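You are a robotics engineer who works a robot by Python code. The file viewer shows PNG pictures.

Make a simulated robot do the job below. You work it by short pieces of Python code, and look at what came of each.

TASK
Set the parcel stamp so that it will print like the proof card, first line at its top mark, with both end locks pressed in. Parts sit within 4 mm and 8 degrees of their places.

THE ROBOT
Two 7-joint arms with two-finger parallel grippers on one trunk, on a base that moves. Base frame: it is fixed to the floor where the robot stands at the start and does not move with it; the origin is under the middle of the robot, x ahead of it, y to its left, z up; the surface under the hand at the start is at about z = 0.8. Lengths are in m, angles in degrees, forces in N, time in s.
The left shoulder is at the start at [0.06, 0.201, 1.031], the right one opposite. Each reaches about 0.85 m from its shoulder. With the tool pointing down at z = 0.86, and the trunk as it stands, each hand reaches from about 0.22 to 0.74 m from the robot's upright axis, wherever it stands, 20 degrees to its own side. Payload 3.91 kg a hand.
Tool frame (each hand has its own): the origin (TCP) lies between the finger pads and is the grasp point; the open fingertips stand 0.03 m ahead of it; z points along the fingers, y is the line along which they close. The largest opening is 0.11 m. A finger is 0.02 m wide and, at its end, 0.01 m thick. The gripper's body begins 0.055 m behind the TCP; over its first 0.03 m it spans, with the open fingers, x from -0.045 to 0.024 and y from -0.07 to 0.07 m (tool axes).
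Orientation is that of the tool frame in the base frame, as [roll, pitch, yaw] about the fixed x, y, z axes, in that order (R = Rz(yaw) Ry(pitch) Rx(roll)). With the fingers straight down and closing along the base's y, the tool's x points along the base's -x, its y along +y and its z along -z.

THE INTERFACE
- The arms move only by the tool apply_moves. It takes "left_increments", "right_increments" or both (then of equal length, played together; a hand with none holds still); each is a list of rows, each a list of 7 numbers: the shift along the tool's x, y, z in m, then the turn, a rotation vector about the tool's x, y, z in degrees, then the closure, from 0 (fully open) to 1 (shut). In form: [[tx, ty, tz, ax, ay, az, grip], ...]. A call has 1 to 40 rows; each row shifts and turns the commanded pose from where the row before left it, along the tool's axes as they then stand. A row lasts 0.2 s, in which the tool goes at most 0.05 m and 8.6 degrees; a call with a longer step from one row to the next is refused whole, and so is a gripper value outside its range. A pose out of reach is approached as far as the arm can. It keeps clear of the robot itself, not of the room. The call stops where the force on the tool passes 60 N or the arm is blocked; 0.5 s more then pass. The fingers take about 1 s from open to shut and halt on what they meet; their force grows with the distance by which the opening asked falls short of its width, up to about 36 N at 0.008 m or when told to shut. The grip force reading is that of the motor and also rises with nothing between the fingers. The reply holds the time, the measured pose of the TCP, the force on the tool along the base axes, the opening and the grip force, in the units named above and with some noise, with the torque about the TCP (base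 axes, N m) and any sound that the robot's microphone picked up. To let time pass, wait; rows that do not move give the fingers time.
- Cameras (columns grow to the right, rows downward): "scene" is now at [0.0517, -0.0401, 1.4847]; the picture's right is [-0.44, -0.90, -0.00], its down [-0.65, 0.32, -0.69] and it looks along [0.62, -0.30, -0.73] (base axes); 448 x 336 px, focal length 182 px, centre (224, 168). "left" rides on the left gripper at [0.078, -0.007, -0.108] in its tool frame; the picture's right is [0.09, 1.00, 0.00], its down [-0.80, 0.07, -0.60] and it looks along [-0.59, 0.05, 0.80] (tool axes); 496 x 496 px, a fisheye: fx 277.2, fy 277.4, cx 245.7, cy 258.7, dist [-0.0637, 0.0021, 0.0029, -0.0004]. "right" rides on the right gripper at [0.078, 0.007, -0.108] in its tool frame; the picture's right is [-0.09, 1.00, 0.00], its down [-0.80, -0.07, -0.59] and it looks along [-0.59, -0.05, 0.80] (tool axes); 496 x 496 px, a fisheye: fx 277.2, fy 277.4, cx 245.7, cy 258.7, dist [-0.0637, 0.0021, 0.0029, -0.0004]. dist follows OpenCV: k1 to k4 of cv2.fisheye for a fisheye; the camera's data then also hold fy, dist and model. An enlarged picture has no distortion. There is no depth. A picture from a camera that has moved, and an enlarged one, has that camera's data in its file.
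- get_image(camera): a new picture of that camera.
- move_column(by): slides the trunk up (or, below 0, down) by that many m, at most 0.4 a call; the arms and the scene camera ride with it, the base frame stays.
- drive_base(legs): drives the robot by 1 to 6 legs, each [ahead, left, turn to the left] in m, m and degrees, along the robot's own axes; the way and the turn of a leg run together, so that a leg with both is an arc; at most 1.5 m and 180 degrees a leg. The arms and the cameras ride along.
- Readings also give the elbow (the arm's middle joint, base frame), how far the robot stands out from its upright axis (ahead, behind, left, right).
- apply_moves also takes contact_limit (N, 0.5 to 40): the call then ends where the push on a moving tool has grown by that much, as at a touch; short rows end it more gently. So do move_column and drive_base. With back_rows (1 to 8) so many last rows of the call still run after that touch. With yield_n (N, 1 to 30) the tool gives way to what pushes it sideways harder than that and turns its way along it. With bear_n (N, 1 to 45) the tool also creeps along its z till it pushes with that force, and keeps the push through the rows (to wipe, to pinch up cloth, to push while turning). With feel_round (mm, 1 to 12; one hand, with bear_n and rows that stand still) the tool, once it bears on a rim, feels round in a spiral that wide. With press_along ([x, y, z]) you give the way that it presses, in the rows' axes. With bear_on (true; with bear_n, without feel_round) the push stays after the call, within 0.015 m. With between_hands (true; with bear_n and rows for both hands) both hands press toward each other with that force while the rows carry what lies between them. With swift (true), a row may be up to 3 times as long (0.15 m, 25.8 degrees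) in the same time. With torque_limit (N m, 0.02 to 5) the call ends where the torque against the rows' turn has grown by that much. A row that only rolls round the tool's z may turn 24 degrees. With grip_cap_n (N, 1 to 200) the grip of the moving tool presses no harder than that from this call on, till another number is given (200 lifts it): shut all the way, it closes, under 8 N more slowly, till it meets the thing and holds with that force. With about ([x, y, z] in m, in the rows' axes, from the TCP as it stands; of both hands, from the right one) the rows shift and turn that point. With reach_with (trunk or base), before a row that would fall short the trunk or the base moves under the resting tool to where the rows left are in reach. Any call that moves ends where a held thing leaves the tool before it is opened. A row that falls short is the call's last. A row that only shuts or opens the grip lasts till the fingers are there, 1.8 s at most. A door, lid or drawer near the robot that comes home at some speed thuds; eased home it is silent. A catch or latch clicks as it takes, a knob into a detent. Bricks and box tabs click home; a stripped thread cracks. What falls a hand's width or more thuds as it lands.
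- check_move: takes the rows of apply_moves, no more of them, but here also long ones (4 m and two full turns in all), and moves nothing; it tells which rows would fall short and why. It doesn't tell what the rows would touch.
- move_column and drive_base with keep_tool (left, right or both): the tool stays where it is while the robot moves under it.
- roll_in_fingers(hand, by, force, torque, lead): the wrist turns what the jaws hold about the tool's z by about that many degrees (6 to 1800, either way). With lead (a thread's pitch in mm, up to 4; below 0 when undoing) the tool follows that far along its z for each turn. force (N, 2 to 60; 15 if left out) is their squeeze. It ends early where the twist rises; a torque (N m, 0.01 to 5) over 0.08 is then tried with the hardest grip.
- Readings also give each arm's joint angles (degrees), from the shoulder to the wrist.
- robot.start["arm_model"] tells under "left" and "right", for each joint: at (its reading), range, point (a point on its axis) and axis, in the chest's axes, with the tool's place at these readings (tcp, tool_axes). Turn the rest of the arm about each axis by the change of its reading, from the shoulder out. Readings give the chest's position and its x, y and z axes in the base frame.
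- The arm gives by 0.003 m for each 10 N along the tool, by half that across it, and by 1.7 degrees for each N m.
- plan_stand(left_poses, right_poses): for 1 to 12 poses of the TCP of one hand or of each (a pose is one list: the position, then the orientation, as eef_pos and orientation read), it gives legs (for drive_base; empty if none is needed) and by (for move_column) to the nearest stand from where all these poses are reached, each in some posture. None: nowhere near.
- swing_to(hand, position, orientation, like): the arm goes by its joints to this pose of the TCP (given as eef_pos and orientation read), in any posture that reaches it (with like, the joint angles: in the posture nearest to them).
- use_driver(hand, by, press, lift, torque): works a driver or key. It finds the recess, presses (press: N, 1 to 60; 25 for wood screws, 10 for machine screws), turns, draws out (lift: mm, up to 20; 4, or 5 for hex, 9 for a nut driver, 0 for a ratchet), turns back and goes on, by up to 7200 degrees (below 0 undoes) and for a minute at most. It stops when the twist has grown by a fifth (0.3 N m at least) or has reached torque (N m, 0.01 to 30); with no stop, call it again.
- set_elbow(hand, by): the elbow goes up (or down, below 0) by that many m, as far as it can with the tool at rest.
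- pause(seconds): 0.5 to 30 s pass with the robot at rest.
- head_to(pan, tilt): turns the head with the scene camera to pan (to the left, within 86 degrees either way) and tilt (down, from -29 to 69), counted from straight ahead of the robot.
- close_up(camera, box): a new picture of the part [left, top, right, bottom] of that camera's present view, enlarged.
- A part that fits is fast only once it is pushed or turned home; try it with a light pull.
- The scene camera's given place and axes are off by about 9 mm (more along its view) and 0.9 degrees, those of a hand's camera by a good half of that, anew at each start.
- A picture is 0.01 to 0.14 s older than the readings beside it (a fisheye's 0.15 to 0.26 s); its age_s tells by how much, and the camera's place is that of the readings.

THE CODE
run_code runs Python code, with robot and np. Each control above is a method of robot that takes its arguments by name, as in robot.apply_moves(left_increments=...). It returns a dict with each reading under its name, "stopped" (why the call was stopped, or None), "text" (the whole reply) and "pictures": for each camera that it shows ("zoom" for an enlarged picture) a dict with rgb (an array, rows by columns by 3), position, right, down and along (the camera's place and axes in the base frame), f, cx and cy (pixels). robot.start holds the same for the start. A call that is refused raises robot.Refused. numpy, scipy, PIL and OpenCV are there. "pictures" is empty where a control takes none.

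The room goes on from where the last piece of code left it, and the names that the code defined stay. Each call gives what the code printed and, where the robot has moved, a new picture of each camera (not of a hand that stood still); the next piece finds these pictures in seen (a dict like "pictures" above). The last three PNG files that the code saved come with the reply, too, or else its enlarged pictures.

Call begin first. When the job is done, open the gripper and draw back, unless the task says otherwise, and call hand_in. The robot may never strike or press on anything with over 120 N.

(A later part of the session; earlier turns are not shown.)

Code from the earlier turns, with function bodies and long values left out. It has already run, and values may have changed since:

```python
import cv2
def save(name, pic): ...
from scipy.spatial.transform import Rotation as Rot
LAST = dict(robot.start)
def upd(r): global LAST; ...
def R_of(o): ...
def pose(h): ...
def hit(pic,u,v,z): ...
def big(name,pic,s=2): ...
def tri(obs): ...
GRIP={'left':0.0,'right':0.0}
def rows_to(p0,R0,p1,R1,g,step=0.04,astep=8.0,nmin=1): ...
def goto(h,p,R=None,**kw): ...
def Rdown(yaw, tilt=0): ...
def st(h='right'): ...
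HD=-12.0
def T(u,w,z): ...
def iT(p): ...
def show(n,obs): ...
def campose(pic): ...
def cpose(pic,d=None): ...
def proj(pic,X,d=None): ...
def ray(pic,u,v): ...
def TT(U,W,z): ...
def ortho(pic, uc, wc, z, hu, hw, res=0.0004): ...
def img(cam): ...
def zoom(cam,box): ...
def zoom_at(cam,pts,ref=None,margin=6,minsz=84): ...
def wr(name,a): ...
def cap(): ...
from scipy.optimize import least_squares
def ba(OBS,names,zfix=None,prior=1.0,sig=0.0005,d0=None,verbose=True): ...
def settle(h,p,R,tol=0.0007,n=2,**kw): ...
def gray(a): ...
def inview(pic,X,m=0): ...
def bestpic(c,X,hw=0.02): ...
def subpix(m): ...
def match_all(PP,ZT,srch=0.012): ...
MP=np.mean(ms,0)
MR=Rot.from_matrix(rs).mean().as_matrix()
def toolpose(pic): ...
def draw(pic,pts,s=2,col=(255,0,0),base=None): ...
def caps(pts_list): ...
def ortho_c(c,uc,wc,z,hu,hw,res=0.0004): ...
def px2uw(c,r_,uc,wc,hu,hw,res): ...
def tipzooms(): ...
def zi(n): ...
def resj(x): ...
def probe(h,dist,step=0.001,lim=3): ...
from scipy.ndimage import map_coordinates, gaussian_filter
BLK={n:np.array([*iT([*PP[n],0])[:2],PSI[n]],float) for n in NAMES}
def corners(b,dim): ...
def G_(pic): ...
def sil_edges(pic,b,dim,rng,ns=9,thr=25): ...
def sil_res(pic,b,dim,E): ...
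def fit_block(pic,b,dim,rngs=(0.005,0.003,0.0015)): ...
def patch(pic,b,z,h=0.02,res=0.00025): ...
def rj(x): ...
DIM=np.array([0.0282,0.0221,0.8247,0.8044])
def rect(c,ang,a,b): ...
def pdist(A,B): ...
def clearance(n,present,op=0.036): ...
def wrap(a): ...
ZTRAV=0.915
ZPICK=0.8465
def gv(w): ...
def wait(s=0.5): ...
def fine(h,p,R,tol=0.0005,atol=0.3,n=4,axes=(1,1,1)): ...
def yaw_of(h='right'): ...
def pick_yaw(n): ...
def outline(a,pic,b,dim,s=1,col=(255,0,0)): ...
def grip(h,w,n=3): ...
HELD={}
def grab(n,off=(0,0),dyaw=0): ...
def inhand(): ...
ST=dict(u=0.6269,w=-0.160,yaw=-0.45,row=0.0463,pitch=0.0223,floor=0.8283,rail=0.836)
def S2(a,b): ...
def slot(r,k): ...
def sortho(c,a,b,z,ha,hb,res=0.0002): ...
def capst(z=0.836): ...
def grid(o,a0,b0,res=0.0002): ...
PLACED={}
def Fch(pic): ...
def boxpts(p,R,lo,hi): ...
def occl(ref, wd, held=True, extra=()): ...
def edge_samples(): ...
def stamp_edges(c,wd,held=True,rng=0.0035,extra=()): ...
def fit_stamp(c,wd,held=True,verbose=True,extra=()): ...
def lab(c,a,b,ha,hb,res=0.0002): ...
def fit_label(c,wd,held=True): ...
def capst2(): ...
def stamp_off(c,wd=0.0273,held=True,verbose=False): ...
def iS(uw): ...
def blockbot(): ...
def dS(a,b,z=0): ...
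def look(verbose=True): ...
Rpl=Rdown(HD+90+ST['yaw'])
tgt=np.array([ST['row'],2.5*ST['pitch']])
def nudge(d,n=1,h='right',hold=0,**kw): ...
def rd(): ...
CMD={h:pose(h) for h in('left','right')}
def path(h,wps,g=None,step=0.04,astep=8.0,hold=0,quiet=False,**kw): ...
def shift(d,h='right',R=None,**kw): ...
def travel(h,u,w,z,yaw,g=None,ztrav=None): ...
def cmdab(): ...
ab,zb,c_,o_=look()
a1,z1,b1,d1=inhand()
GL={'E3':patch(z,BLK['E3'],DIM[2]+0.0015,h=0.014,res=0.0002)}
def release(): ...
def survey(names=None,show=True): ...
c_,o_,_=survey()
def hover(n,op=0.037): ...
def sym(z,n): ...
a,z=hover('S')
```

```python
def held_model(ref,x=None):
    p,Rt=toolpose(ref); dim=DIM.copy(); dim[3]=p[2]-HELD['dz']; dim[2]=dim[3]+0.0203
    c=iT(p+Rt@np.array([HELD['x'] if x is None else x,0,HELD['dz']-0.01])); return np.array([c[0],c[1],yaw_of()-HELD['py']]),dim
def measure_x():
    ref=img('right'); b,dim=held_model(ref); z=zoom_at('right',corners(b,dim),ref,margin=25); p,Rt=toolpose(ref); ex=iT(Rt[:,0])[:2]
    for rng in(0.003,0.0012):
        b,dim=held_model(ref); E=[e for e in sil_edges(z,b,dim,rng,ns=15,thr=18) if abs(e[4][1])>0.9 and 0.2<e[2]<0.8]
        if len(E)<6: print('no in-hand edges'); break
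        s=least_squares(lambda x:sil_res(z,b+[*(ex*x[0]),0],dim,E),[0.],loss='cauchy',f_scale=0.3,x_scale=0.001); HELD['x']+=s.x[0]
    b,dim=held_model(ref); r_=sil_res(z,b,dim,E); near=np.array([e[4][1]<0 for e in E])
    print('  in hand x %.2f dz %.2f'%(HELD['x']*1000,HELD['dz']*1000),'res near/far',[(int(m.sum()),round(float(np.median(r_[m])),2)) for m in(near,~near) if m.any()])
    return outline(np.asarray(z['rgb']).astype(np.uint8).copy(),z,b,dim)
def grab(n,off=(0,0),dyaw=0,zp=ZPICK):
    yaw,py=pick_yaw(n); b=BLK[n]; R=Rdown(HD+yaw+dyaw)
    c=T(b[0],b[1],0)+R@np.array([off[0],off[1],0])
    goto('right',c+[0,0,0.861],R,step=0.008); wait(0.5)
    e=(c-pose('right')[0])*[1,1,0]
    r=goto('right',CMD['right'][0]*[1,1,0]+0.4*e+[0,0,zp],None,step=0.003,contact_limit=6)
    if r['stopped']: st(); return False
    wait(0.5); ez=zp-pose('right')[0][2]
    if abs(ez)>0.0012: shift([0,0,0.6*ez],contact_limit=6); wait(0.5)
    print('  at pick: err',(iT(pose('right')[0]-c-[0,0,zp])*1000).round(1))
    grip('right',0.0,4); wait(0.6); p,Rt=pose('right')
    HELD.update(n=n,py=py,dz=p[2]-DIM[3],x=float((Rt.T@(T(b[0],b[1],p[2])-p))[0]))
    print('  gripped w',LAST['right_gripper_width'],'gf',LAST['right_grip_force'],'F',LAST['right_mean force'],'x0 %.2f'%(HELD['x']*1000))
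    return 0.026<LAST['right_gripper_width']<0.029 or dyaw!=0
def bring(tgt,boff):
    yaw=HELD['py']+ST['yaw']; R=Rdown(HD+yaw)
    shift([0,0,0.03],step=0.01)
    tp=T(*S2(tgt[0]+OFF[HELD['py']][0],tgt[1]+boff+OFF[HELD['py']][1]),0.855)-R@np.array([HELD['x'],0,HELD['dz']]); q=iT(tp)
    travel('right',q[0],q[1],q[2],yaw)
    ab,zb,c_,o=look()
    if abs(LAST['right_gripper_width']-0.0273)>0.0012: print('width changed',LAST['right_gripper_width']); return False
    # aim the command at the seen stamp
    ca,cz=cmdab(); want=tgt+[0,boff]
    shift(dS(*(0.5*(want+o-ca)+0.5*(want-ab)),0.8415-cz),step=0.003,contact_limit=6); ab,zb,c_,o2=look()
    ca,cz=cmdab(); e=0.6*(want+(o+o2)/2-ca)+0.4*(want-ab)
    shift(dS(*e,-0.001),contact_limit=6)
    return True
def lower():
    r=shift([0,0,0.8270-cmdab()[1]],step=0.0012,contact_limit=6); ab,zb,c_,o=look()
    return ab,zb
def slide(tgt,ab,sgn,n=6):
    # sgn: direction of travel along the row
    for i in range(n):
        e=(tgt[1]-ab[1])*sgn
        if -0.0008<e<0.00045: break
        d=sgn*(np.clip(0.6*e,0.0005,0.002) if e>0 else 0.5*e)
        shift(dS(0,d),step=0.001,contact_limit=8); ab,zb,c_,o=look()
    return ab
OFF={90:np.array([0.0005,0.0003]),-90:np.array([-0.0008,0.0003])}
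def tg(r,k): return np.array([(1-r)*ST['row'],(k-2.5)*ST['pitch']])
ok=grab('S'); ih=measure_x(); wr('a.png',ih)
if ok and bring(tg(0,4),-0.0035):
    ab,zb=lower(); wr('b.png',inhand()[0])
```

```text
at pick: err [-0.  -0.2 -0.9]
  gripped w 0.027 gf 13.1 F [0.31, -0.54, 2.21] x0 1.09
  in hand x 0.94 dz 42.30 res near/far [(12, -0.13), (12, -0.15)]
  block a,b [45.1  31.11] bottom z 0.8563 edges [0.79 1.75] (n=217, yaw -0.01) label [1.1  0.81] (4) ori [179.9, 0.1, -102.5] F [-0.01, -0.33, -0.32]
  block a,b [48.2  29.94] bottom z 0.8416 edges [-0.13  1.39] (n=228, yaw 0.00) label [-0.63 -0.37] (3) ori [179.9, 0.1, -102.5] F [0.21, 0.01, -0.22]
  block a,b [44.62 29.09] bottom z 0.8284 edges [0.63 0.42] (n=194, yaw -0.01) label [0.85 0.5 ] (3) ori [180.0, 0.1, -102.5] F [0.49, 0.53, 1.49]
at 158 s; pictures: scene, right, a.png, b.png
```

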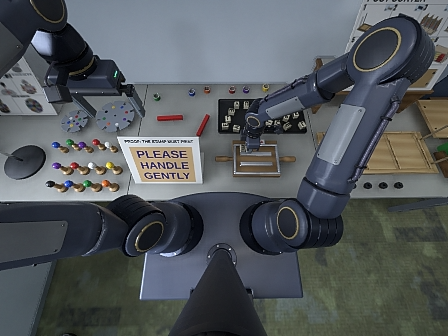

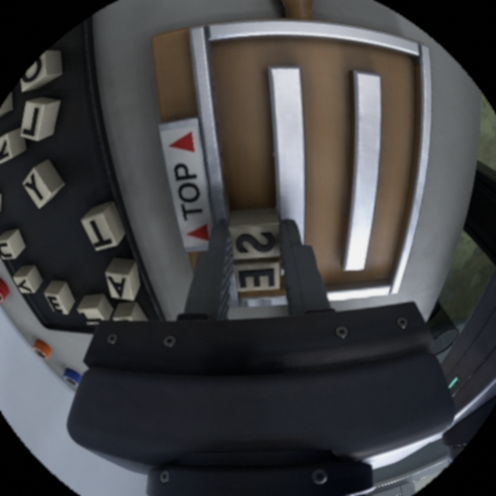

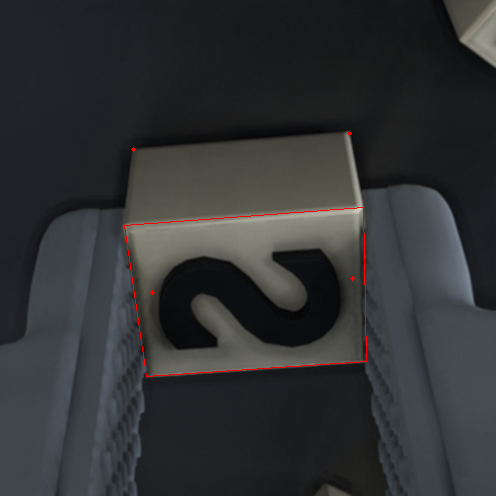

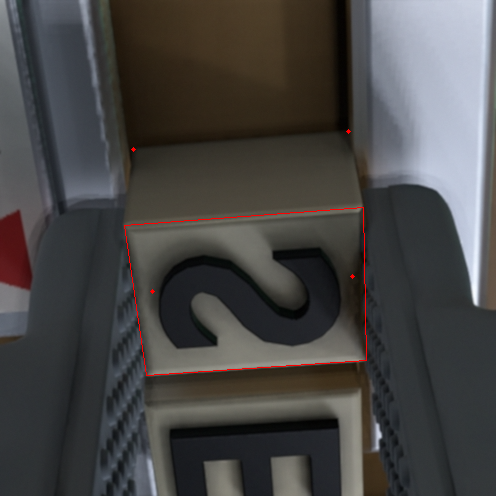

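```python
def slide(tgt,ab,sgn,n=6):
    for i in range(n):
        e=(tgt[1]-ab[1])*sgn; ea=tgt[0]-ab[0]
        okb=-0.0008<e<0.00045
        if okb and (abs(ea)<0.0011 or i>2): break
        d=0 if okb else sgn*(np.clip(0.6*e,0.0004,0.002) if e>0 else 0.5*e)
        shift(dS(0.35*ea if abs(ea)>0.0007 else 0,d),step=0.001,contact_limit=8); ab,zb,c_,o=look()
    return ab
def finish(n,tgt,ab):
    release(); PLACED[n]=np.array([*S2(ab[0],ab[1]),ST['yaw']])
    c_,o_,_=survey(); return sortho(c_,0.01+o_[0],o_[1],0.8486,0.09,0.1,0.0003)
ab=slide(tg(0,4)+[0,0.0004],ab,+1); wr('b.png',inhand()[0]); wr('a.png',finish('S',tg(0,4),ab))
```

```text
block a,b [48.04 30.01] bottom z 0.8294 edges [-0.63  1.24] (n=189, yaw 0.01) label [-0.5   1.21] (3) ori [179.9, 0.0, -102.6] F [-0.5, -0.14, 2.0]
  block a,b [47.06 33.87] bottom z 0.8284 edges [-0.87  2.19] (n=217, yaw 0.02) label [0.2  0.96] (3) ori [179.9, 0.0, -102.5] F [0.4, -0.83, 1.97]
survey edges [0.16 1.01] (n=218, yaw -0.08) label [0.78 0.25] (4)
    E3 [46.76 57.13] 0.94;    S [46.2  34.77] 0.95;
at 167 s; pictures: scene, right, b.png, a.png
```

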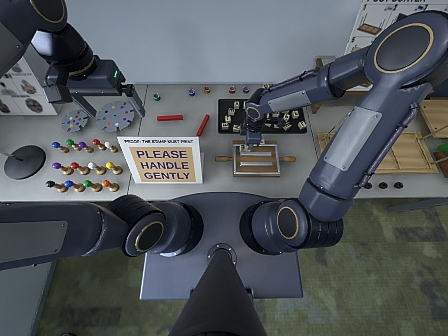

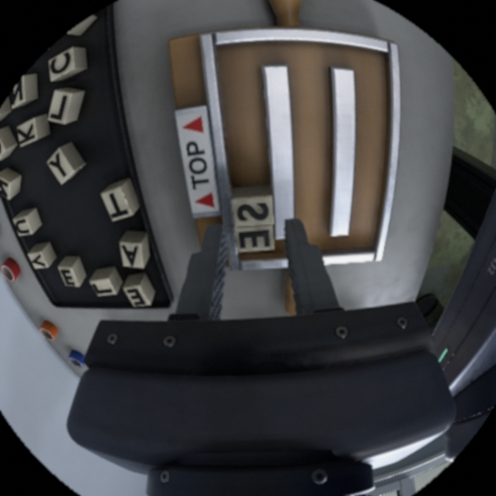

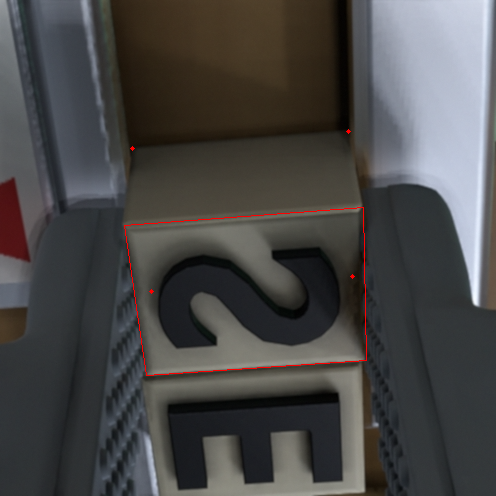

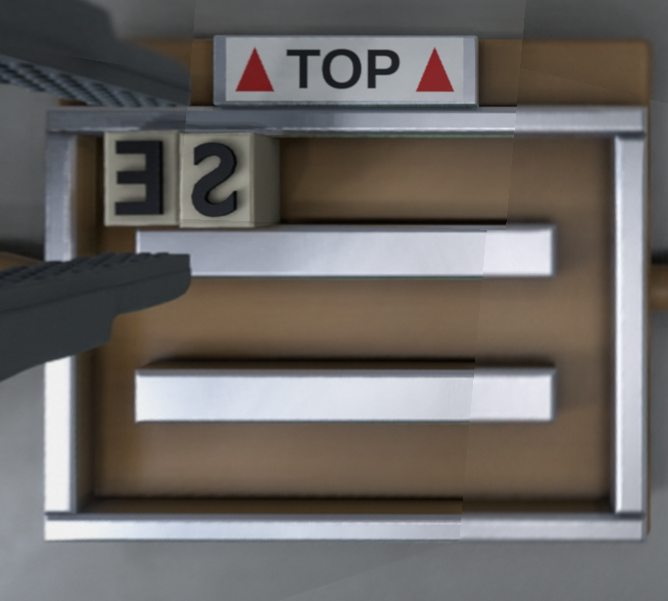

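```python
LV=[]
LP=[[T(0.81+a,0.095+b,0.81) for a in(-.07,.07) for b in (-.04,.04)],[T(0.86+a,0.24+b,0.81) for a in(-.03,.03) for b in (-.075,.075)]]
travel('right',0.81,0.06,0.93,90,g=0); LV.append(caps(LP)); st()
travel('right',0.77,0.0,0.95,20); LV.append(caps(LP)); st()
wr('a.png',np.vstack([np.hstack([np.asarray(z['rgb']).astype(np.uint8) for z in c['zs']]) for c in LV]))
wr('b.png',np.vstack([ortho_c(c,0.83,0.18,0.818,0.09,0.15,0.0004) for c in LV]))
```

```text
right 170.1 [0.8057, -0.1096, 0.9313] [179.9, 0.3, -101.9] F [0.0, 0.2, -0.3] w 0.1102 gf 0.1 J [-18.6, 65.9, 21.5, 67.4, -40.7, 66.0, -37.8] el [0.586, -0.2951, 1.2617] chest [0.2762, -0.0686, 1.0992]
right 173.3 [0.7535, -0.16, 0.9484] [179.9, 0.0, -172.0] F [0.3, 0.6, -0.4] w 0.1102 gf 0.1 J [-22.2, 52.4, 7.7, 85.0, -29.0, 56.2, 26.4] el [0.5394, -0.3066, 1.3295] chest [0.2762, -0.0695, 1.1008]
at 173 s; pictures: scene, right, a.png, b.png
```

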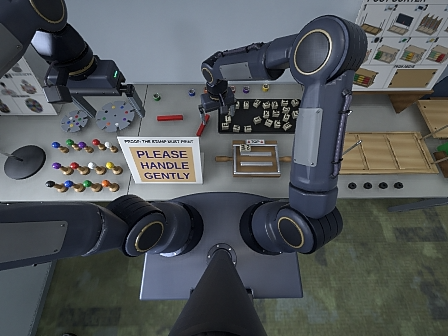

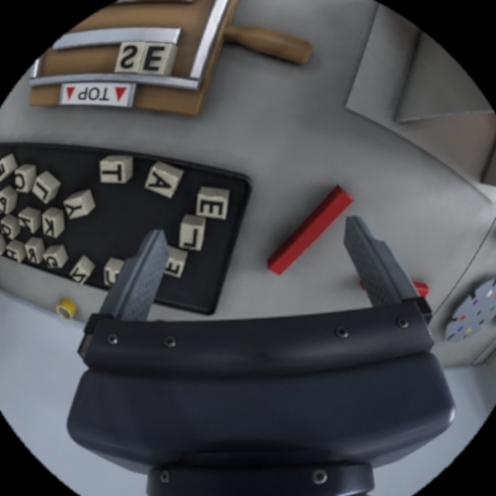

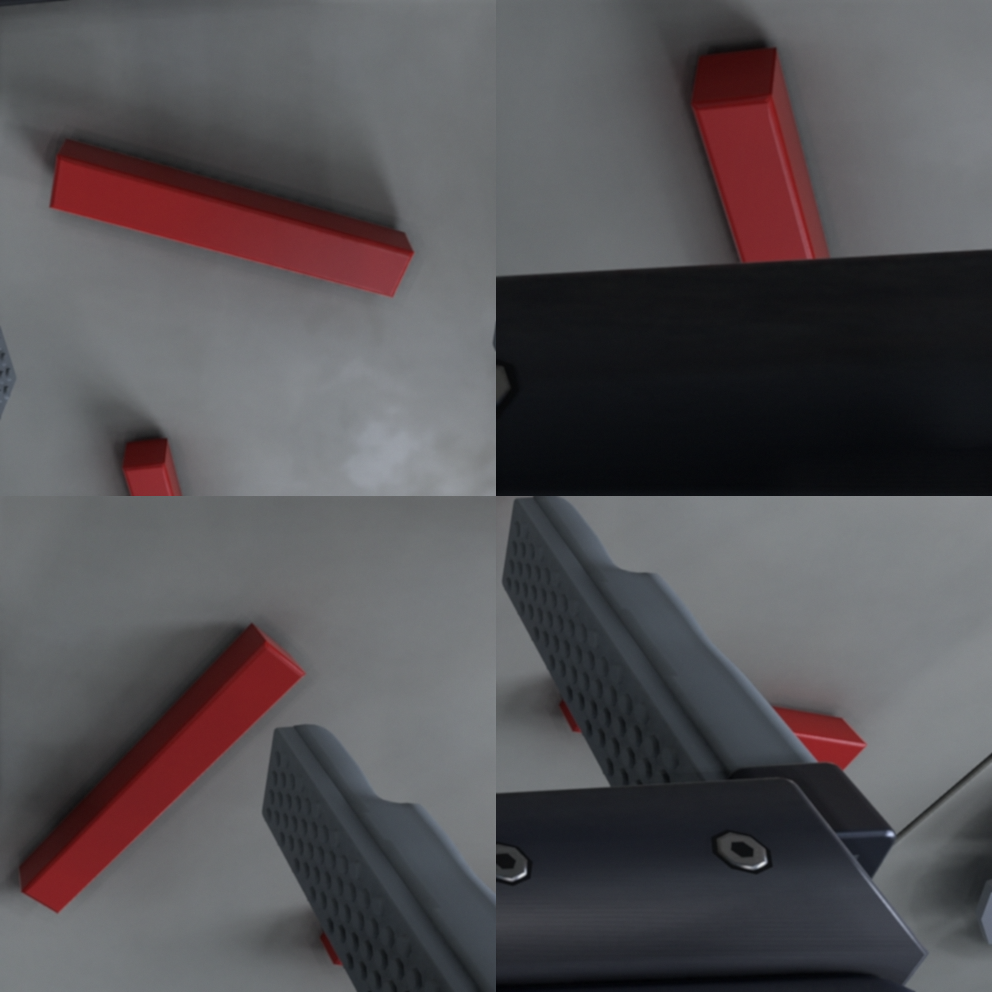

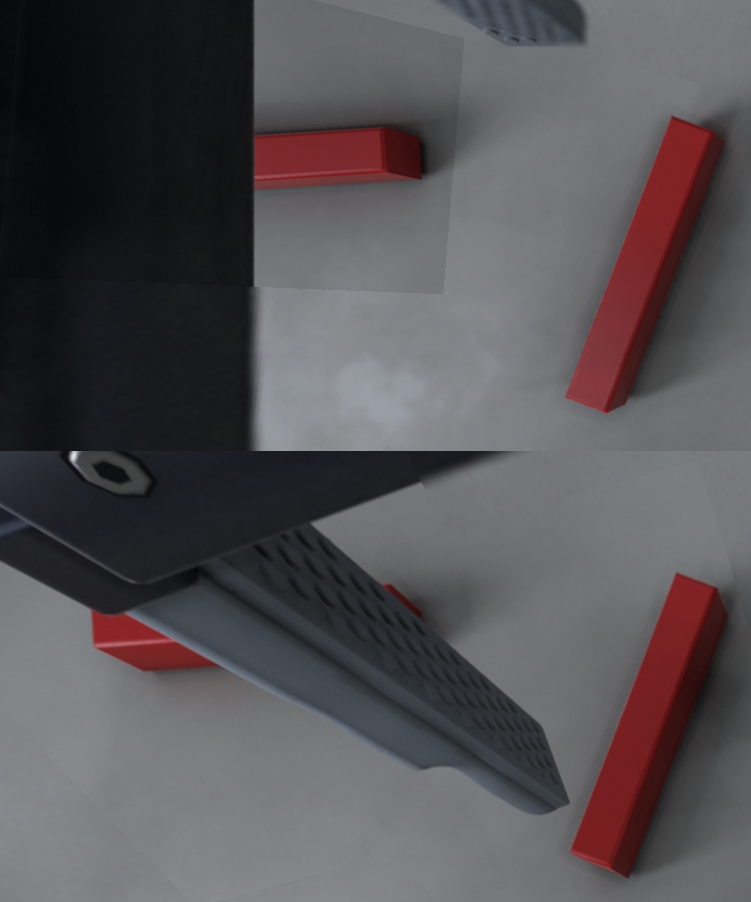

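```python
def redpic(p):
    q=dict(p); a=np.asarray(p['rgb']).astype(np.float32); q['G']=gaussian_filter(np.clip((a[...,0]-a[...,1])/(a[...,0]+a[...,1]+10),0,0.4)*500,0.8); return q
LK={1:np.array([0.813,0.075,-20.4]),2:np.array([0.860,0.236,92.5])}
LD=np.array([0.12,0.018,0.818,0.800])
ps=[redpic(c['zs'][0]) for c in LV]
bs=[fit_block(p,LK[1],LD,rngs=(0.006,0.003,0.002)) for p in ps]; print(bs)
bb=[b[0] for b in bs]; D_=LD.copy()
for it in range(2):
    Es=[sil_edges(p,b,D_,0.002,ns=15) for p,b in zip(ps,bb)]
    f=lambda x:np.concatenate([sil_res(p,x[3+3*i:6+3*i],[*x[:3],0.800],E) for i,(p,E) in enumerate(zip(ps,Es))]+[(x[3:5]-x[6:8])*1000])
    s=least_squares(f,np.r_[D_[:3],bb[0],bb[1]],loss='cauchy',f_scale=0.3,x_scale=[.001]*3+[.001,.001,1]*2); D_=np.r_[s.x[:3],0.8]; bb=[s.x[3:6],s.x[6:9]]; print(s.x,np.median(np.abs(f(s.x))))
LK[1]=(bb[0]+bb[1])/2; LD=D_
def do(n,r,k,sgn,db=0.0,op=0.037,off=(0,0),hov=True):
    if hov: hover(n,op)
    if not grab(n,off): print('grab failed'); return None
    measure_x(); t=tg(r,k)+[0,db]
    if not bring(t,-0.0035*sgn): return None
    ab,zb=lower()
    if zb>0.8305: print('not down'); wr('b.png',inhand()[0]); return None
    ab=slide(t,ab,sgn or 1)
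    return finish(n,t,ab)
o=do('A1',0,3,+1,db=0.0006)
if o is not None: wr('a.png',o)
```

```text
[(array([  0.8147,   0.0746, -20.6124]), 0.14742687718341502, 43), (array([  0.8126,   0.0731, -20.6513]), 0.12105474605882871, 46)]
[  0.121    0.0179   0.8165   0.8146   0.0752 -20.7872   0.8134   0.0736 -20.6545] 0.09723432393309607
[  0.121    0.0179   0.8165   0.8146   0.0752 -20.7848   0.8134   0.0736 -20.646 ] 0.09810532135813856
A1 yaw -11.8 place -90 fit shift [ 1.89 -2.04 -0.45] 0.03 54 w 0.0475
  at pick: err [0.2 0.6 1. ]
  gripped w 0.0271 gf 13.6 F [-0.35, -0.41, -0.15] x0 -0.32
  in hand x 0.56 dz 41.90 res near/far [(12, -0.07), (12, -0.08)]
  block a,b [45.15  8.82] bottom z 0.8571 edges [-0.27 -0.06] (n=135, yaw 0.01) label [-0.52 -0.38] (1) ori [-179.9, -0.1, 77.3] F [-0.04, -0.05, -0.15]
  block a,b [48.66  7.92] bottom z 0.8427 edges [-2.26  1.93] (n=126, yaw -0.01) label [-2.46  0.41] (1) ori [-179.9, -0.1, 77.3] F [-0.27, -0.18, -0.15]
STOPPED stopped in row 7 (right hand): the force on the tool changed by as much as was asked; the commanded pose now lies on the row's line, as far along as the tool got
  block a,b [46.3  11.02] bottom z 0.8373 edges [-3.33  0.79] (n=119, yaw -0.01) label [-1.76 -1.27] (1) ori [180.0, -0.2, 77.3] F [0.54, -0.1, 0.01]
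not down
at 193 s; pictures: scene, right, b.png
```

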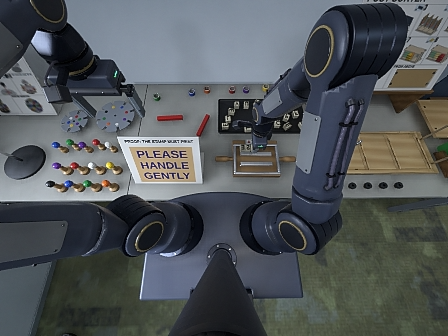

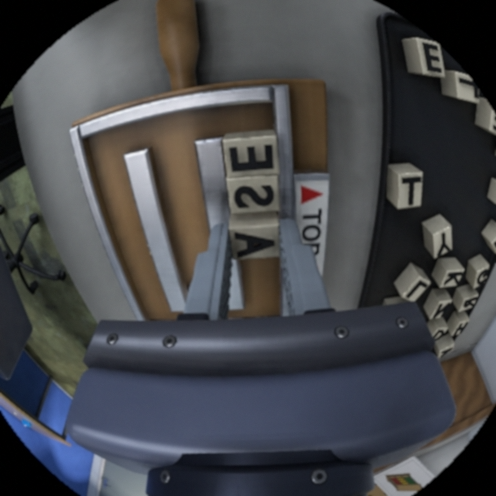

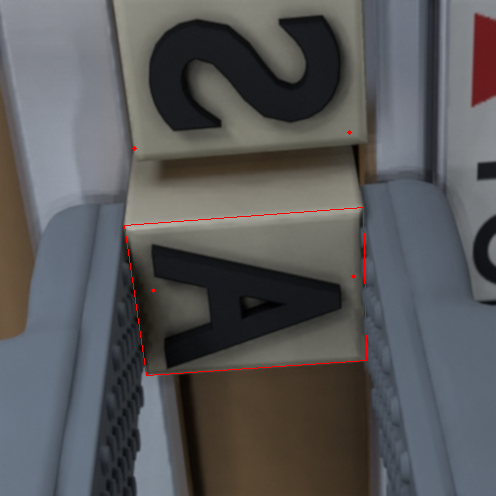

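```python
def lower(want,tries=7,first=True):
    ab=None
    for i in range(tries):
        r=shift([0,0,0.8270-cmdab()[1]],step=0.001,contact_limit=5,quiet=True); f=r['right_force']
        ab,zb,c_,o=look()
        if zb<0.8305: break
        e=want-ab; print('   caught at %.4f, F at stop'%zb,f,'err',(e*1000).round(2))
        shift(dS(np.clip(0.5*e[0],-0.001,0.001),0.5*e[1],0.0),contact_limit=6,quiet=True)
    return ab,zb
t=tg(0,3)+[0,0.0006]
print(cmdab())
ab,zb=lower(t+[0,-0.0035]); wr('b.png',inhand()[0])
```

```text
(array([0.0445, 0.0083]), np.float64(0.8365999999999999))
  block a,b [47.44 10.33] bottom z 0.8374 edges [-3.13 -0.31] (n=118, yaw -0.01) label [-1.74 -1.12] (1) ori [180.0, -0.2, 77.2] F [1.55, 0.31, 0.92]
   caught at 0.8374, F at stop [0.7, 1.0, 1.4] err [-1.14 -2.08]
  block a,b [46.92 10.47] bottom z 0.8378 edges [-3.14 -0.51] (n=146, yaw -0.05) label [-1.65 -1.14] (1) ori [179.9, -0.2, 77.2] F [2.19, 0.17, 0.88]
   caught at 0.8378, F at stop [-0.2, -0.5, 1.1] err [-0.62 -2.22]
  block a,b [46.39  6.34] bottom z 0.8364 edges [-1.56  1.76] (n=119, yaw 0.01) label [-1.75  0.39] (1) ori [179.9, -0.2, 77.2] F [2.66, -0.1, 1.34]
   caught at 0.8364, F at stop [1.3, -1.5, 0.6] err [-0.09  1.91]
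  block a,b [45.23  8.54] bottom z 0.8379 edges [-1.29  1.01] (n=120, yaw -0.01) label [-0.97 -0.65] (1) ori [-179.9, -0.1, 77.3] F [0.32, -0.89, 1.14]
   caught at 0.8379, F at stop [1.1, 0.4, 0.5] err [ 1.07 -0.29]
  block a,b [46.22  7.95] bottom z 0.8376 edges [-1.99  0.03] (n=119, yaw 0.00) label [-1.43 -0.43] (1) ori [179.9, -0.1, 77.3] F [1.84, -0.58, 1.01]
   caught at 0.8376, F at stop [0.4, -0.3, 1.8] err [0.08 0.3 ]
  block a,b [47.09  9.34] bottom z 0.8365 edges [-2.4  0.5] (n=122, yaw 0.00) label [-2.49 -1.12] (1) ori [179.8, -0.1, 77.2] F [1.24, -0.68, 0.62]
   caught at 0.8365, F at stop [0.8, -0.2, 0.3] err [-0.79 -1.09]
  block a,b [46.62  7.14] bottom z 0.8369 edges [-1.8   2.23] (n=121, yaw 0.00) label [-1.38  0.53] (1) ori [-179.9, -0.2, 77.3] F [0.93, 0.41, 0.48]
   caught at 0.8369, F at stop [0.1, 0.2, 0.1] err [-0.32  1.11]
at 210 s; pictures: scene, b.png
```

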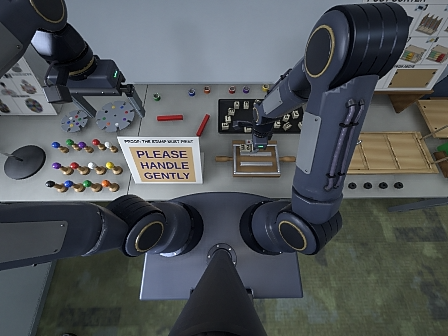

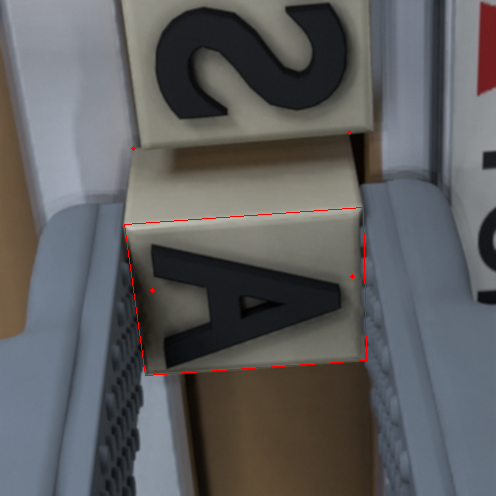

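```python
ab,zb,c_,o=look(); x_,E,r_=fit_stamp(c_,0.0273); print(fit_label(c_,0.0273)*1000)
print(toolpose(c_['ref'])[0],pose('right')[0],[z['position'] for z in c_['zs']],iS(iT(cpose(c_['ref'])[0])))
im=sortho(c_,0.01+o[0],o[1],0.836,0.09,0.1); wr('a.png',grid(im,0.1,0.1))
a1,z1,b1,d1=inhand(); im=cv2.resize(a1,None,fx=2,fy=2)
for a in (0.0608,0.0318,0.0145):
    im=draw(z1,np.array([T(*S2(a+o[0],b+o[1]),0.836) for b in np.arange(-0.06,0.06,0.005)]),2,(0,255,0),im)
wr('b.png',im)
```

```text
block a,b [42.68  6.93] bottom z 0.8387 edges [-0.22  2.32] (n=124, yaw 0.02) label [0.05 0.81] (1) ori [-180.0, -0.1, 77.3] F [1.55, -0.48, 0.76]
stamp da,db mm [-0.22  2.32] dyaw 0.02 {0: (7, 0.79), 1: (13, 0.05), 2: (17, 0.3), 3: (29, 0.27), 4: (3, 1.16), 5: (33, 0.03), 6: (5, 1.59), 8: (17, 0.03)}
[[81.2    29.     -0.3542  0.8051]]
[ 0.6252 -0.2883  0.88  ] [ 0.6239 -0.2892  0.8806] [array([ 0.6496, -0.2138,  0.9892]), array([ 0.6496, -0.2138,  0.9892]), array([ 0.6496, -0.2138,  0.9892])] [0.047  0.0946]
at 211 s; pictures: scene, a.png, b.png
```

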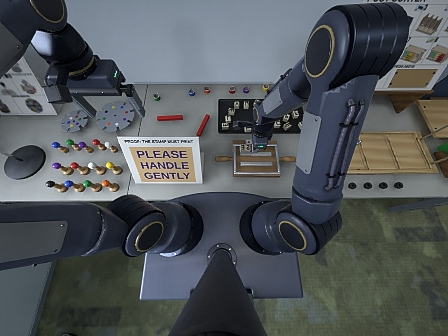

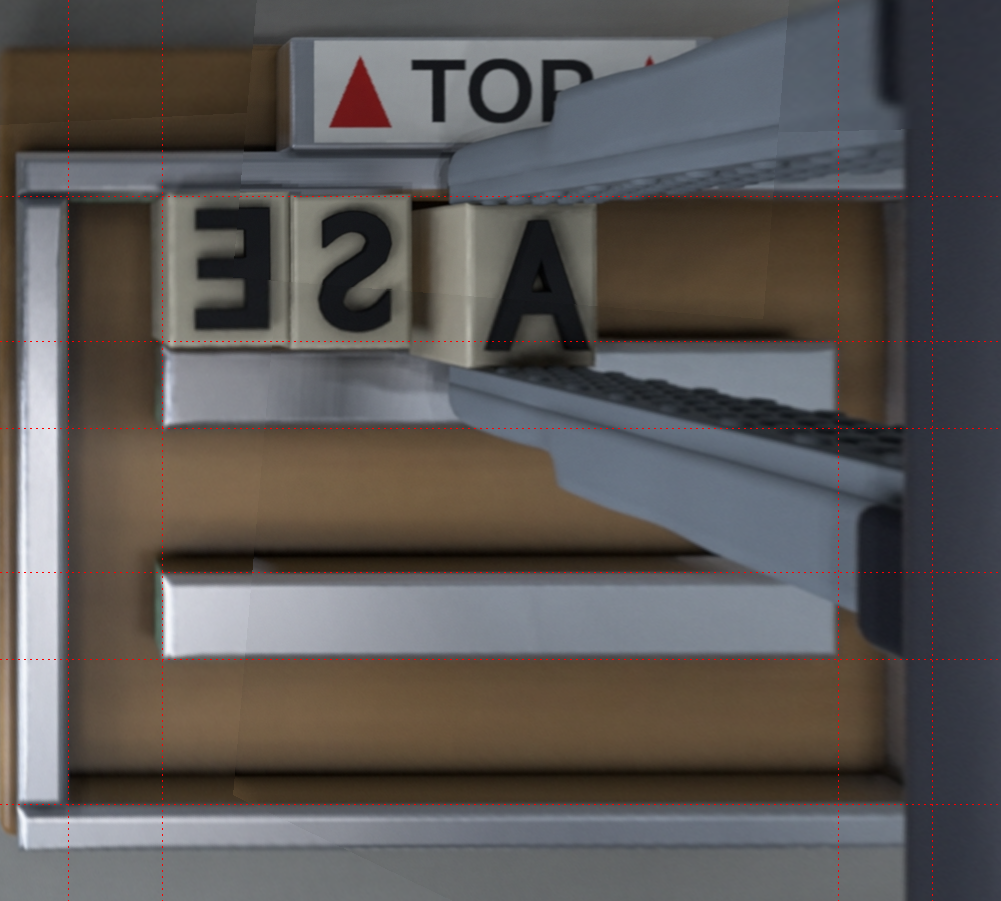

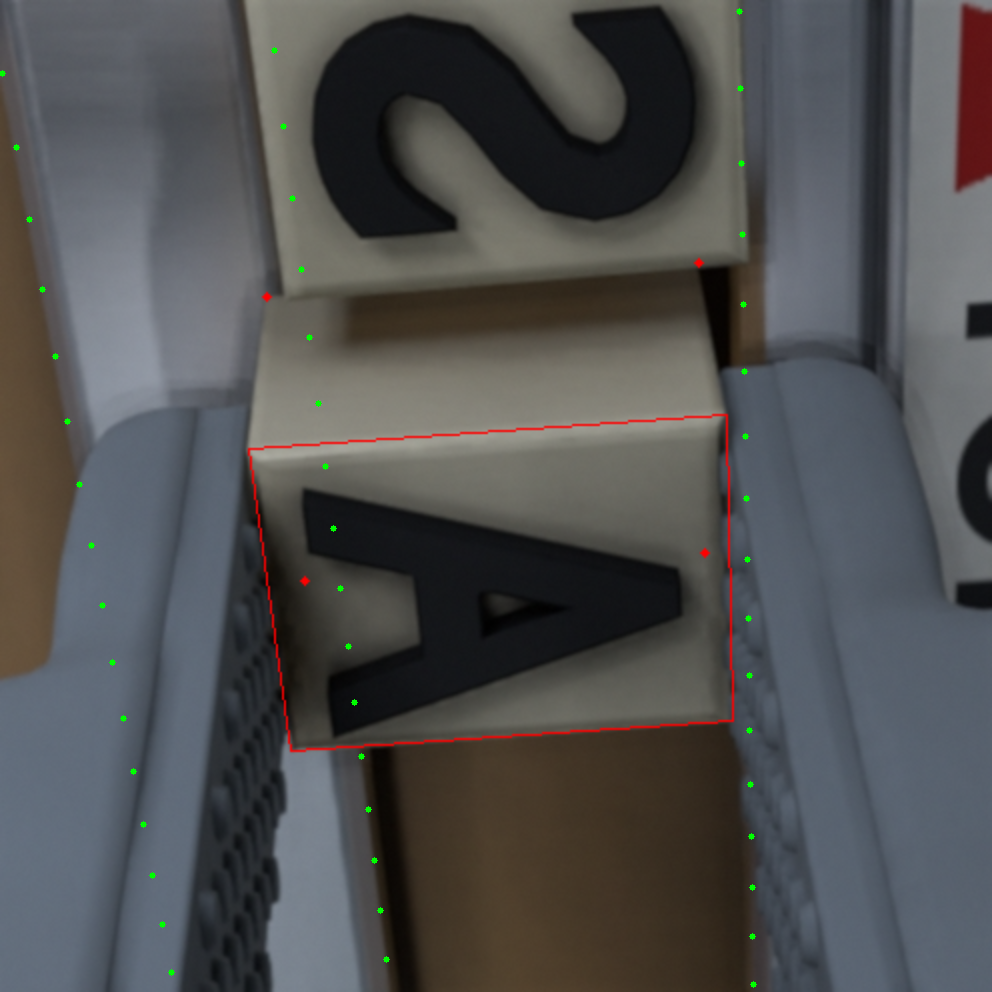

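```python
def setz(c,zb):
    p,R=toolpose(c['ref']); dz=zb-(p+R@np.array([HELD['x'],0,HELD['dz']]))[2]
    for pic in [c['ref']]+c['zs']: pic['position']=np.array(pic['position'])+[0,0,dz]
def look(verbose=True,down=False):
    c=capst2(); p,R=toolpose(c['ref']); z1=(p+R@np.array([HELD['x'],0,HELD['dz']]))[2]; z2=blockbot()[2]; zb=(z1+z2)/2
    setz(c,ST['floor'] if zb<0.8302 else zb)
    o,txt=stamp_off(c); p,R=toolpose(c['ref']); ab=iS(iT(p+R@np.array([HELD['x'],0,HELD['dz']])))-o
    if verbose: print('  a,b',(ab*1000).round(2),'cmd',(cmdab()[0]*1000).round(2),'z %.4f %.4f cmd %.4f'%(z1,z2,cmdab()[1]),txt,'F',LAST.get('right_mean force'))
    return ab,zb,c,o
want=t+[0,-0.0035]
shift([0,0,0.003]); ab,zb,c_,o=look()
for i in range(3):
    e=want-ab
    if abs(e[0])<0.0004: break
    shift(dS(*(0.7*e))); ab,zb,c_,o=look()
ab,zb=lower(want,tries=3); wr('b.png',inhand()[0])
```

```text
a,b [43.14  8.25] cmd [43.57  7.11] z 0.8391 0.8399 cmd 0.8399 edges [-1.16  1.09] (n=120, yaw 0.00) label [-1.2   0.65] (1) F [0.15, -0.27, -0.54]
  a,b [45.14  7.78] cmd [45.79  7.12] z 0.8403 0.8398 cmd 0.8399 edges [-1.35  2.03] (n=126, yaw 0.01) label [-1.36  0.46] (1) F [0.19, 0.12, -0.18]
  a,b [45.99  8.24] cmd [46.6   7.44] z 0.8408 0.8406 cmd 0.8399 edges [-1.23 -0.44] (n=128, yaw -0.01) label [-1.01 -0.99] (1) F [0.05, 0.33, -0.03]
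  a,b [46.61  8.7 ] cmd [46.6   7.44] z 0.8293 0.8290 cmd 0.8290 edges [-1.94  2.4 ] (n=112, yaw -0.01) label [-1.87  0.64] (1) F [-0.04, -0.33, 1.56]
at 219 s; pictures: scene, right, b.png
```

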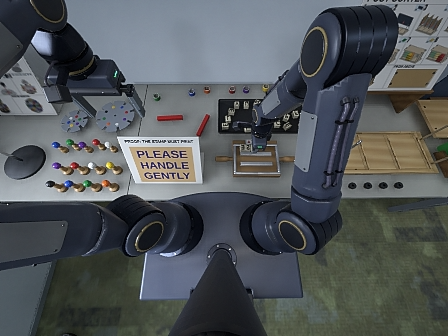

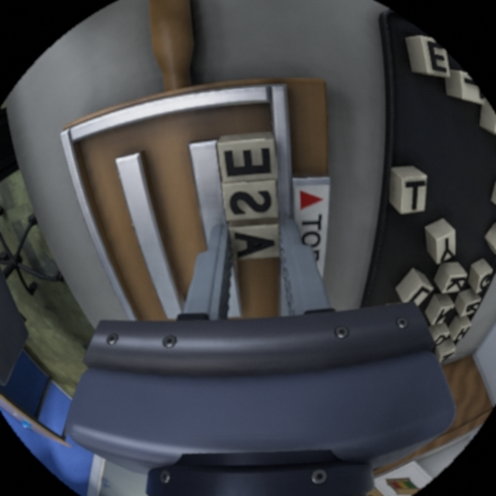

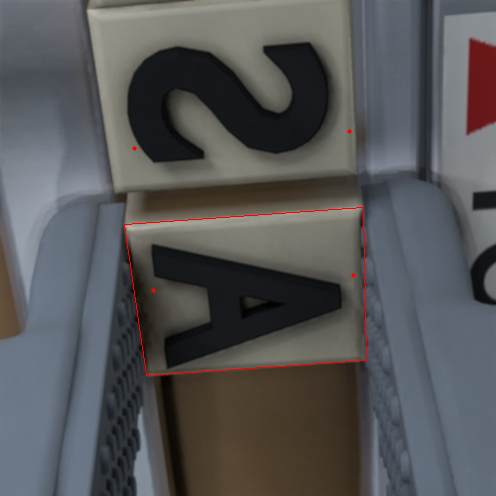

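```python
def cmdify(pic,h='right'):
    p,R=CMD[h]; Rc=R@MR; pic['position']=p+R@MP; pic['right'],pic['down'],pic['along']=Rc[:,0],Rc[:,1],Rc[:,2]; return pic
def hover(n,op=0.037):
    yaw,py=pick_yaw(n); b=BLK[n]
    travel('right',b[0],b[1],0.875,yaw,g=gv(op)); wait(0.8)
    z=zoom_at('right',corners(b,DIM),margin=25); dp=toolpose(z)[0]-CMD['right'][0]; z=cmdify(z)
    b2,e_,k=fit_block(z,b,DIM,rngs=(0.004,0.002,0.0012))
    print(n,'yaw',round(yaw,1),'place',py,'fit shift',((b2-b)*[1000,1000,1]).round(2),round(e_,2),k,'w',LAST['right_gripper_width'],'read-cmd',(dp*1000).round(1),((pose('right')[0]-CMD['right'][0])*1000).round(1))
    a=outline(np.asarray(z['rgb']).astype(np.uint8).copy(),z,b2,DIM)
    if k>=20 and np.linalg.norm((b2-b)[:2])<0.005 and abs(b2[2]-b[2])<5: BLK[n]=b2
    else: print('fit not used')
    GL[n]=patch(z,BLK[n],DIM[2]+0.0015,h=0.014,res=0.0002)
    return a,z
def grab(n,off=(0,0),dyaw=0,zp=ZPICK):
    yaw,py=pick_yaw(n); b=BLK[n]; R=Rdown(HD+yaw+dyaw)
    c=T(b[0],b[1],0)+R@np.array([off[0],off[1],0])
    goto('right',c+[0,0,0.861],R,step=0.008,hold=1)
    r=goto('right',c+[0,0,zp],None,step=0.003,contact_limit=6)
    if r['stopped']: st(); return False
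    wait(0.5); z1=pose('right')[0][2]
    grip('right',0.0,4); wait(0.6); z2=pose('right')[0][2]
    HELD.update(n=n,py=py,dz=0.6*zp+0.2*(z1+z2)-DIM[3],x=-off[0])
    print('  gripped w',LAST['right_gripper_width'],'gf',LAST['right_grip_force'],'F',LAST['right_mean force'],'z',z1,z2)
    return 0.026<LAST['right_gripper_width']<0.029 or dyaw!=0
def look(verbose=True):
    c=capst2(); p,R=toolpose(c['ref']); z1=(p+R@np.array([HELD['x'],0,HELD['dz']]))[2]; z2=blockbot()[2]; zb=(z1+z2)/2
    setz(c,ST['floor'] if zb<0.8302 else (zb+cmdab()[1])/2)
    o,txt=stamp_off(c); p,R=toolpose(c['ref']); ab=iS(iT(p+R@np.array([HELD['x'],0,HELD['dz']])))-o
    if verbose: print('  a,b',(ab*1000).round(2),'cmd',(cmdab()[0]*1000).round(2),'z %.4f cmd %.4f'%(zb,cmdab()[1]),txt,'F',LAST.get('right_mean force'))
    return ab,zb,c,o
def bring(tgt,boff):
    yaw=HELD['py']+ST['yaw']; R=Rdown(HD+yaw); want=tgt+[0,boff]
    shift([0,0,0.03],step=0.01)
    tp=T(*S2(*want),0.855)-R@np.array([HELD['x'],0,HELD['dz']]); q=iT(tp)
    travel('right',q[0],q[1],q[2],yaw)
    ab,zb,c_,o=look()
    if abs(LAST['right_gripper_width']-0.0273)>0.0012: print('width changed',LAST['right_gripper_width']); return False
    r=shift(dS(*np.clip(0.8*(want-ab),-0.003,0.003)),step=0.003)
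    r=shift([0,0,0.8405-cmdab()[1]],step=0.003,contact_limit=6)
    if r['stopped']: return False
    for i in range(3):
        ab,zb,c_,o=look(); e=want-ab
        if abs(e[0])<0.00035 and abs(e[1])<0.0012: break
        shift(dS(*np.clip(0.8*e,-0.002,0.002)),contact_limit=6)
    return True
def lower(want,tries=4):
    for i in range(tries):
        r=shift([0,0,0.8272-cmdab()[1]],step=0.001,contact_limit=5,quiet=True)
        ab,zb,c_,o=look()
        if zb<0.8305: break
        e=want-ab; print('   caught at %.4f'%zb,'err',(e*1000).round(2))
        shift([0,0,0.0015]); shift(dS(*np.clip(0.9*e,-0.002,0.002)),contact_limit=6,quiet=True)
    return ab,zb
def slide(tgt,ab,sgn,n=5):
    for i in range(n):
        e=(tgt[1]-ab[1])*sgn; ea=tgt[0]-ab[0]
        okb=-0.0006<e<0.0004
        if okb and (abs(ea)<0.0009 or i>1): break
        d=0 if okb else sgn*(0.8*e if e>0.0012 else 0.9*e)
        shift(dS(0.5*ea if abs(ea)>0.0005 else 0,d),step=0.001,contact_limit=8); ab,zb,c_,o=look()
    return ab
t=tg(0,3); ab=slide(t,ab,+1); finish('A1',t,ab)
o=do('E1',0,2,+1)
if o is not None: wr('a.png',o)
```

```text
a,b [46.41 10.79] cmd [46.6   9.41] z 0.8291 cmd 0.8290 edges [-1.09  0.88] (n=119, yaw 0.15) label [-1.23 -0.73] (1) F [0.09, -0.58, 1.65]
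survey edges [-0.73 -0.33] (n=163, yaw 0.01) label [-0.85  0.07] (2)
    E3 [46.51 57.2 ] 0.94;    S [45.99 34.97] 0.97;    A1 [46.86 11.03] 0.97;
E1 yaw 6.7 place 90 fit shift [ 2.17 -3.25 -0.94] 0.19 54 w 0.0371 read-cmd [ 1.3  1.8 -1.7] [0.3 1.6 0.2]
  gripped w 0.0272 gf 13.5 F [-0.06, -0.03, -0.35] z 0.845 0.845
  in hand x 0.16 dz 41.50 res near/far [(12, -0.12), (9, -0.38)]
  a,b [ 46.48 -13.53] cmd [ 46.3  -14.65] z 0.8546 cmd 0.8550 edges [-1.01  0.63] (n=170, yaw -0.00) label [-0.63  0.6 ] (1) F [-0.06, 0.09, -0.1]
  a,b [ 46.67 -14.1 ] cmd [ 46.15 -15.55] z 0.8406 cmd 0.8405 edges [-0.82  1.51] (n=164, yaw 0.11) label [-0.26  1.75] (1) F [-0.14, -0.17, -0.08]
  a,b [ 46.68 -14.09] cmd [ 45.86 -15.99] z 0.8406 cmd 0.8405 edges [-0.85  1.52] (n=162, yaw 0.07) label [-0.26  1.74] (1) F [-0.31, 0.36, -0.16]
  a,b [ 46.52 -15.01] cmd [ 45.56 -16.44] z 0.8393 cmd 0.8405 edges [-1.04  1.98] (n=155, yaw 0.12) label [-0.39  2.32] (1) F [0.26, -0.07, -0.07]
Traceback (most recent call last):
  File "code41", line 64, in <module>
    o=do('E1',0,2,+1)
  File "code37", line 19, in do
    ab,zb=lower()
          ~~~~~^^
TypeError: lower() missing 1 required positional argument: 'want'
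at 246 s; pictures: scene, right, 566_zoom.png, 567_zoom.png, 568_zoom.png
```

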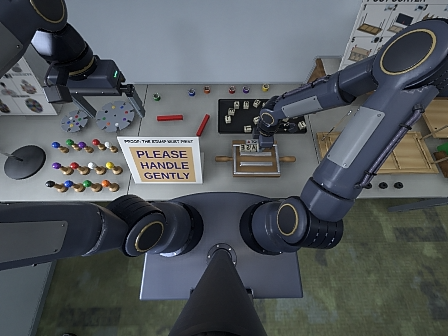

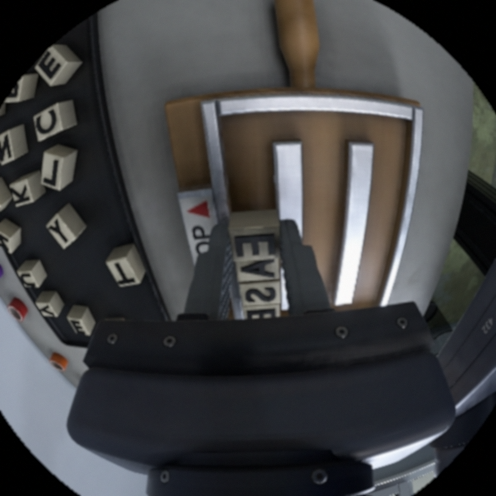

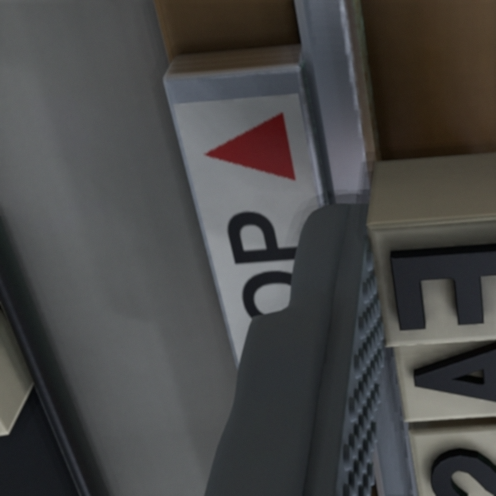

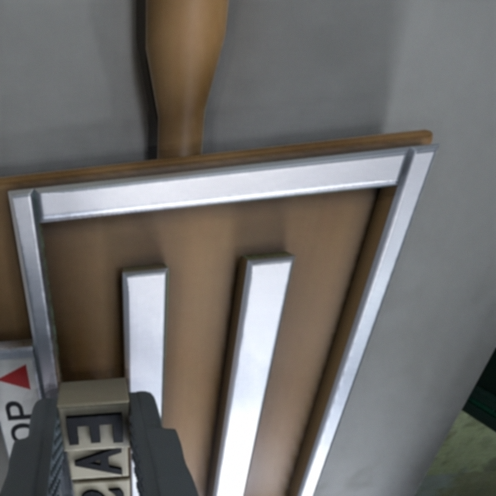

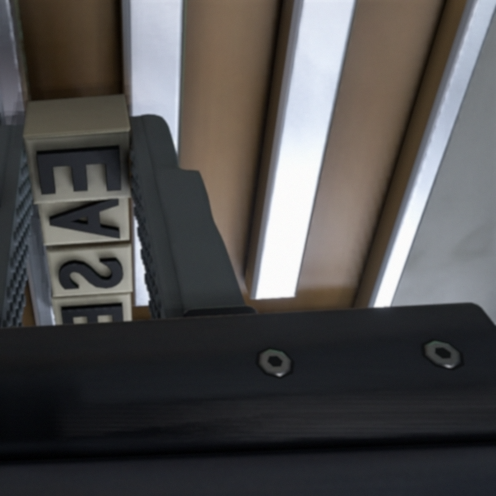

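```python
def seat(n,t,sgn):
    ab,zb=lower(t+[0,-0.0035*sgn])
    if zb>0.8305: print('not down'); wr('b.png',inhand()[0]); return None
    ab=slide(t,ab,sgn or 1)
    return finish(n,t,ab)
def do(n,r,k,sgn,db=0.0,op=0.037,off=(0,0),hov=True):
    if hov: hover(n,op)
    if not grab(n,off): print('grab failed'); return None
    measure_x(); t=tg(r,k)+[0,db]
    if not bring(t,-0.0035*sgn): return None
    return seat(n,t,sgn)
o=seat('E1',tg(0,2),+1)
if o is not None:
    wr('a.png',o); a,z=hover('L3'); wr('b.png',a); st()
```

```text
a,b [ 46.84 -15.27] cmd [ 45.56 -16.44] z 0.8271 cmd 0.8272 edges [-0.44  0.15] (n=153, yaw 0.01) label None (0) F [2.7, -1.04, 0.54]
  a,b [ 46.05 -12.81] cmd [ 45.29 -13.15] z 0.8278 cmd 0.8272 edges [-0.19  2.08] (n=159, yaw 0.02) label [0.71 2.47] (1) F [0.61, -0.14, -0.05]
  a,b [ 46.02 -11.05] cmd [ 45.29 -11.82] z 0.8280 cmd 0.8272 edges [-0.57  2.23] (n=160, yaw -0.01) label [0.32 2.45] (1) F [2.26, -1.25, -0.32]
survey edges [-0.1   0.62] (n=176, yaw 0.02) label [-0.48  0.37] (1)
    S [46.03 34.33] 0.95;    A1 [47.13 10.43] 0.95;    E1 [ 46.01 -12.22] 0.88;
L3 yaw -70.3 place 90 fit shift [ 2.91 -1.37  0.11] 0.1 53 w 0.0374 read-cmd [-1.1  1.5 -0.8] [ 1.2  1.1 -0.7]
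right 265.0 [0.7063, -0.5526, 0.8743] [-179.9, -0.2, 97.9] F [-0.2, -0.9, 0.8] w 0.0374 gf 0.2 J [10.8, 47.8, -16.4, 80.5, -9.2, 46.1, 54.9] el [0.5069, -0.4504, 1.2997] chest [0.2774, -0.0696, 1.1003]
at 265 s; pictures: scene, right, a.png, b.png
```

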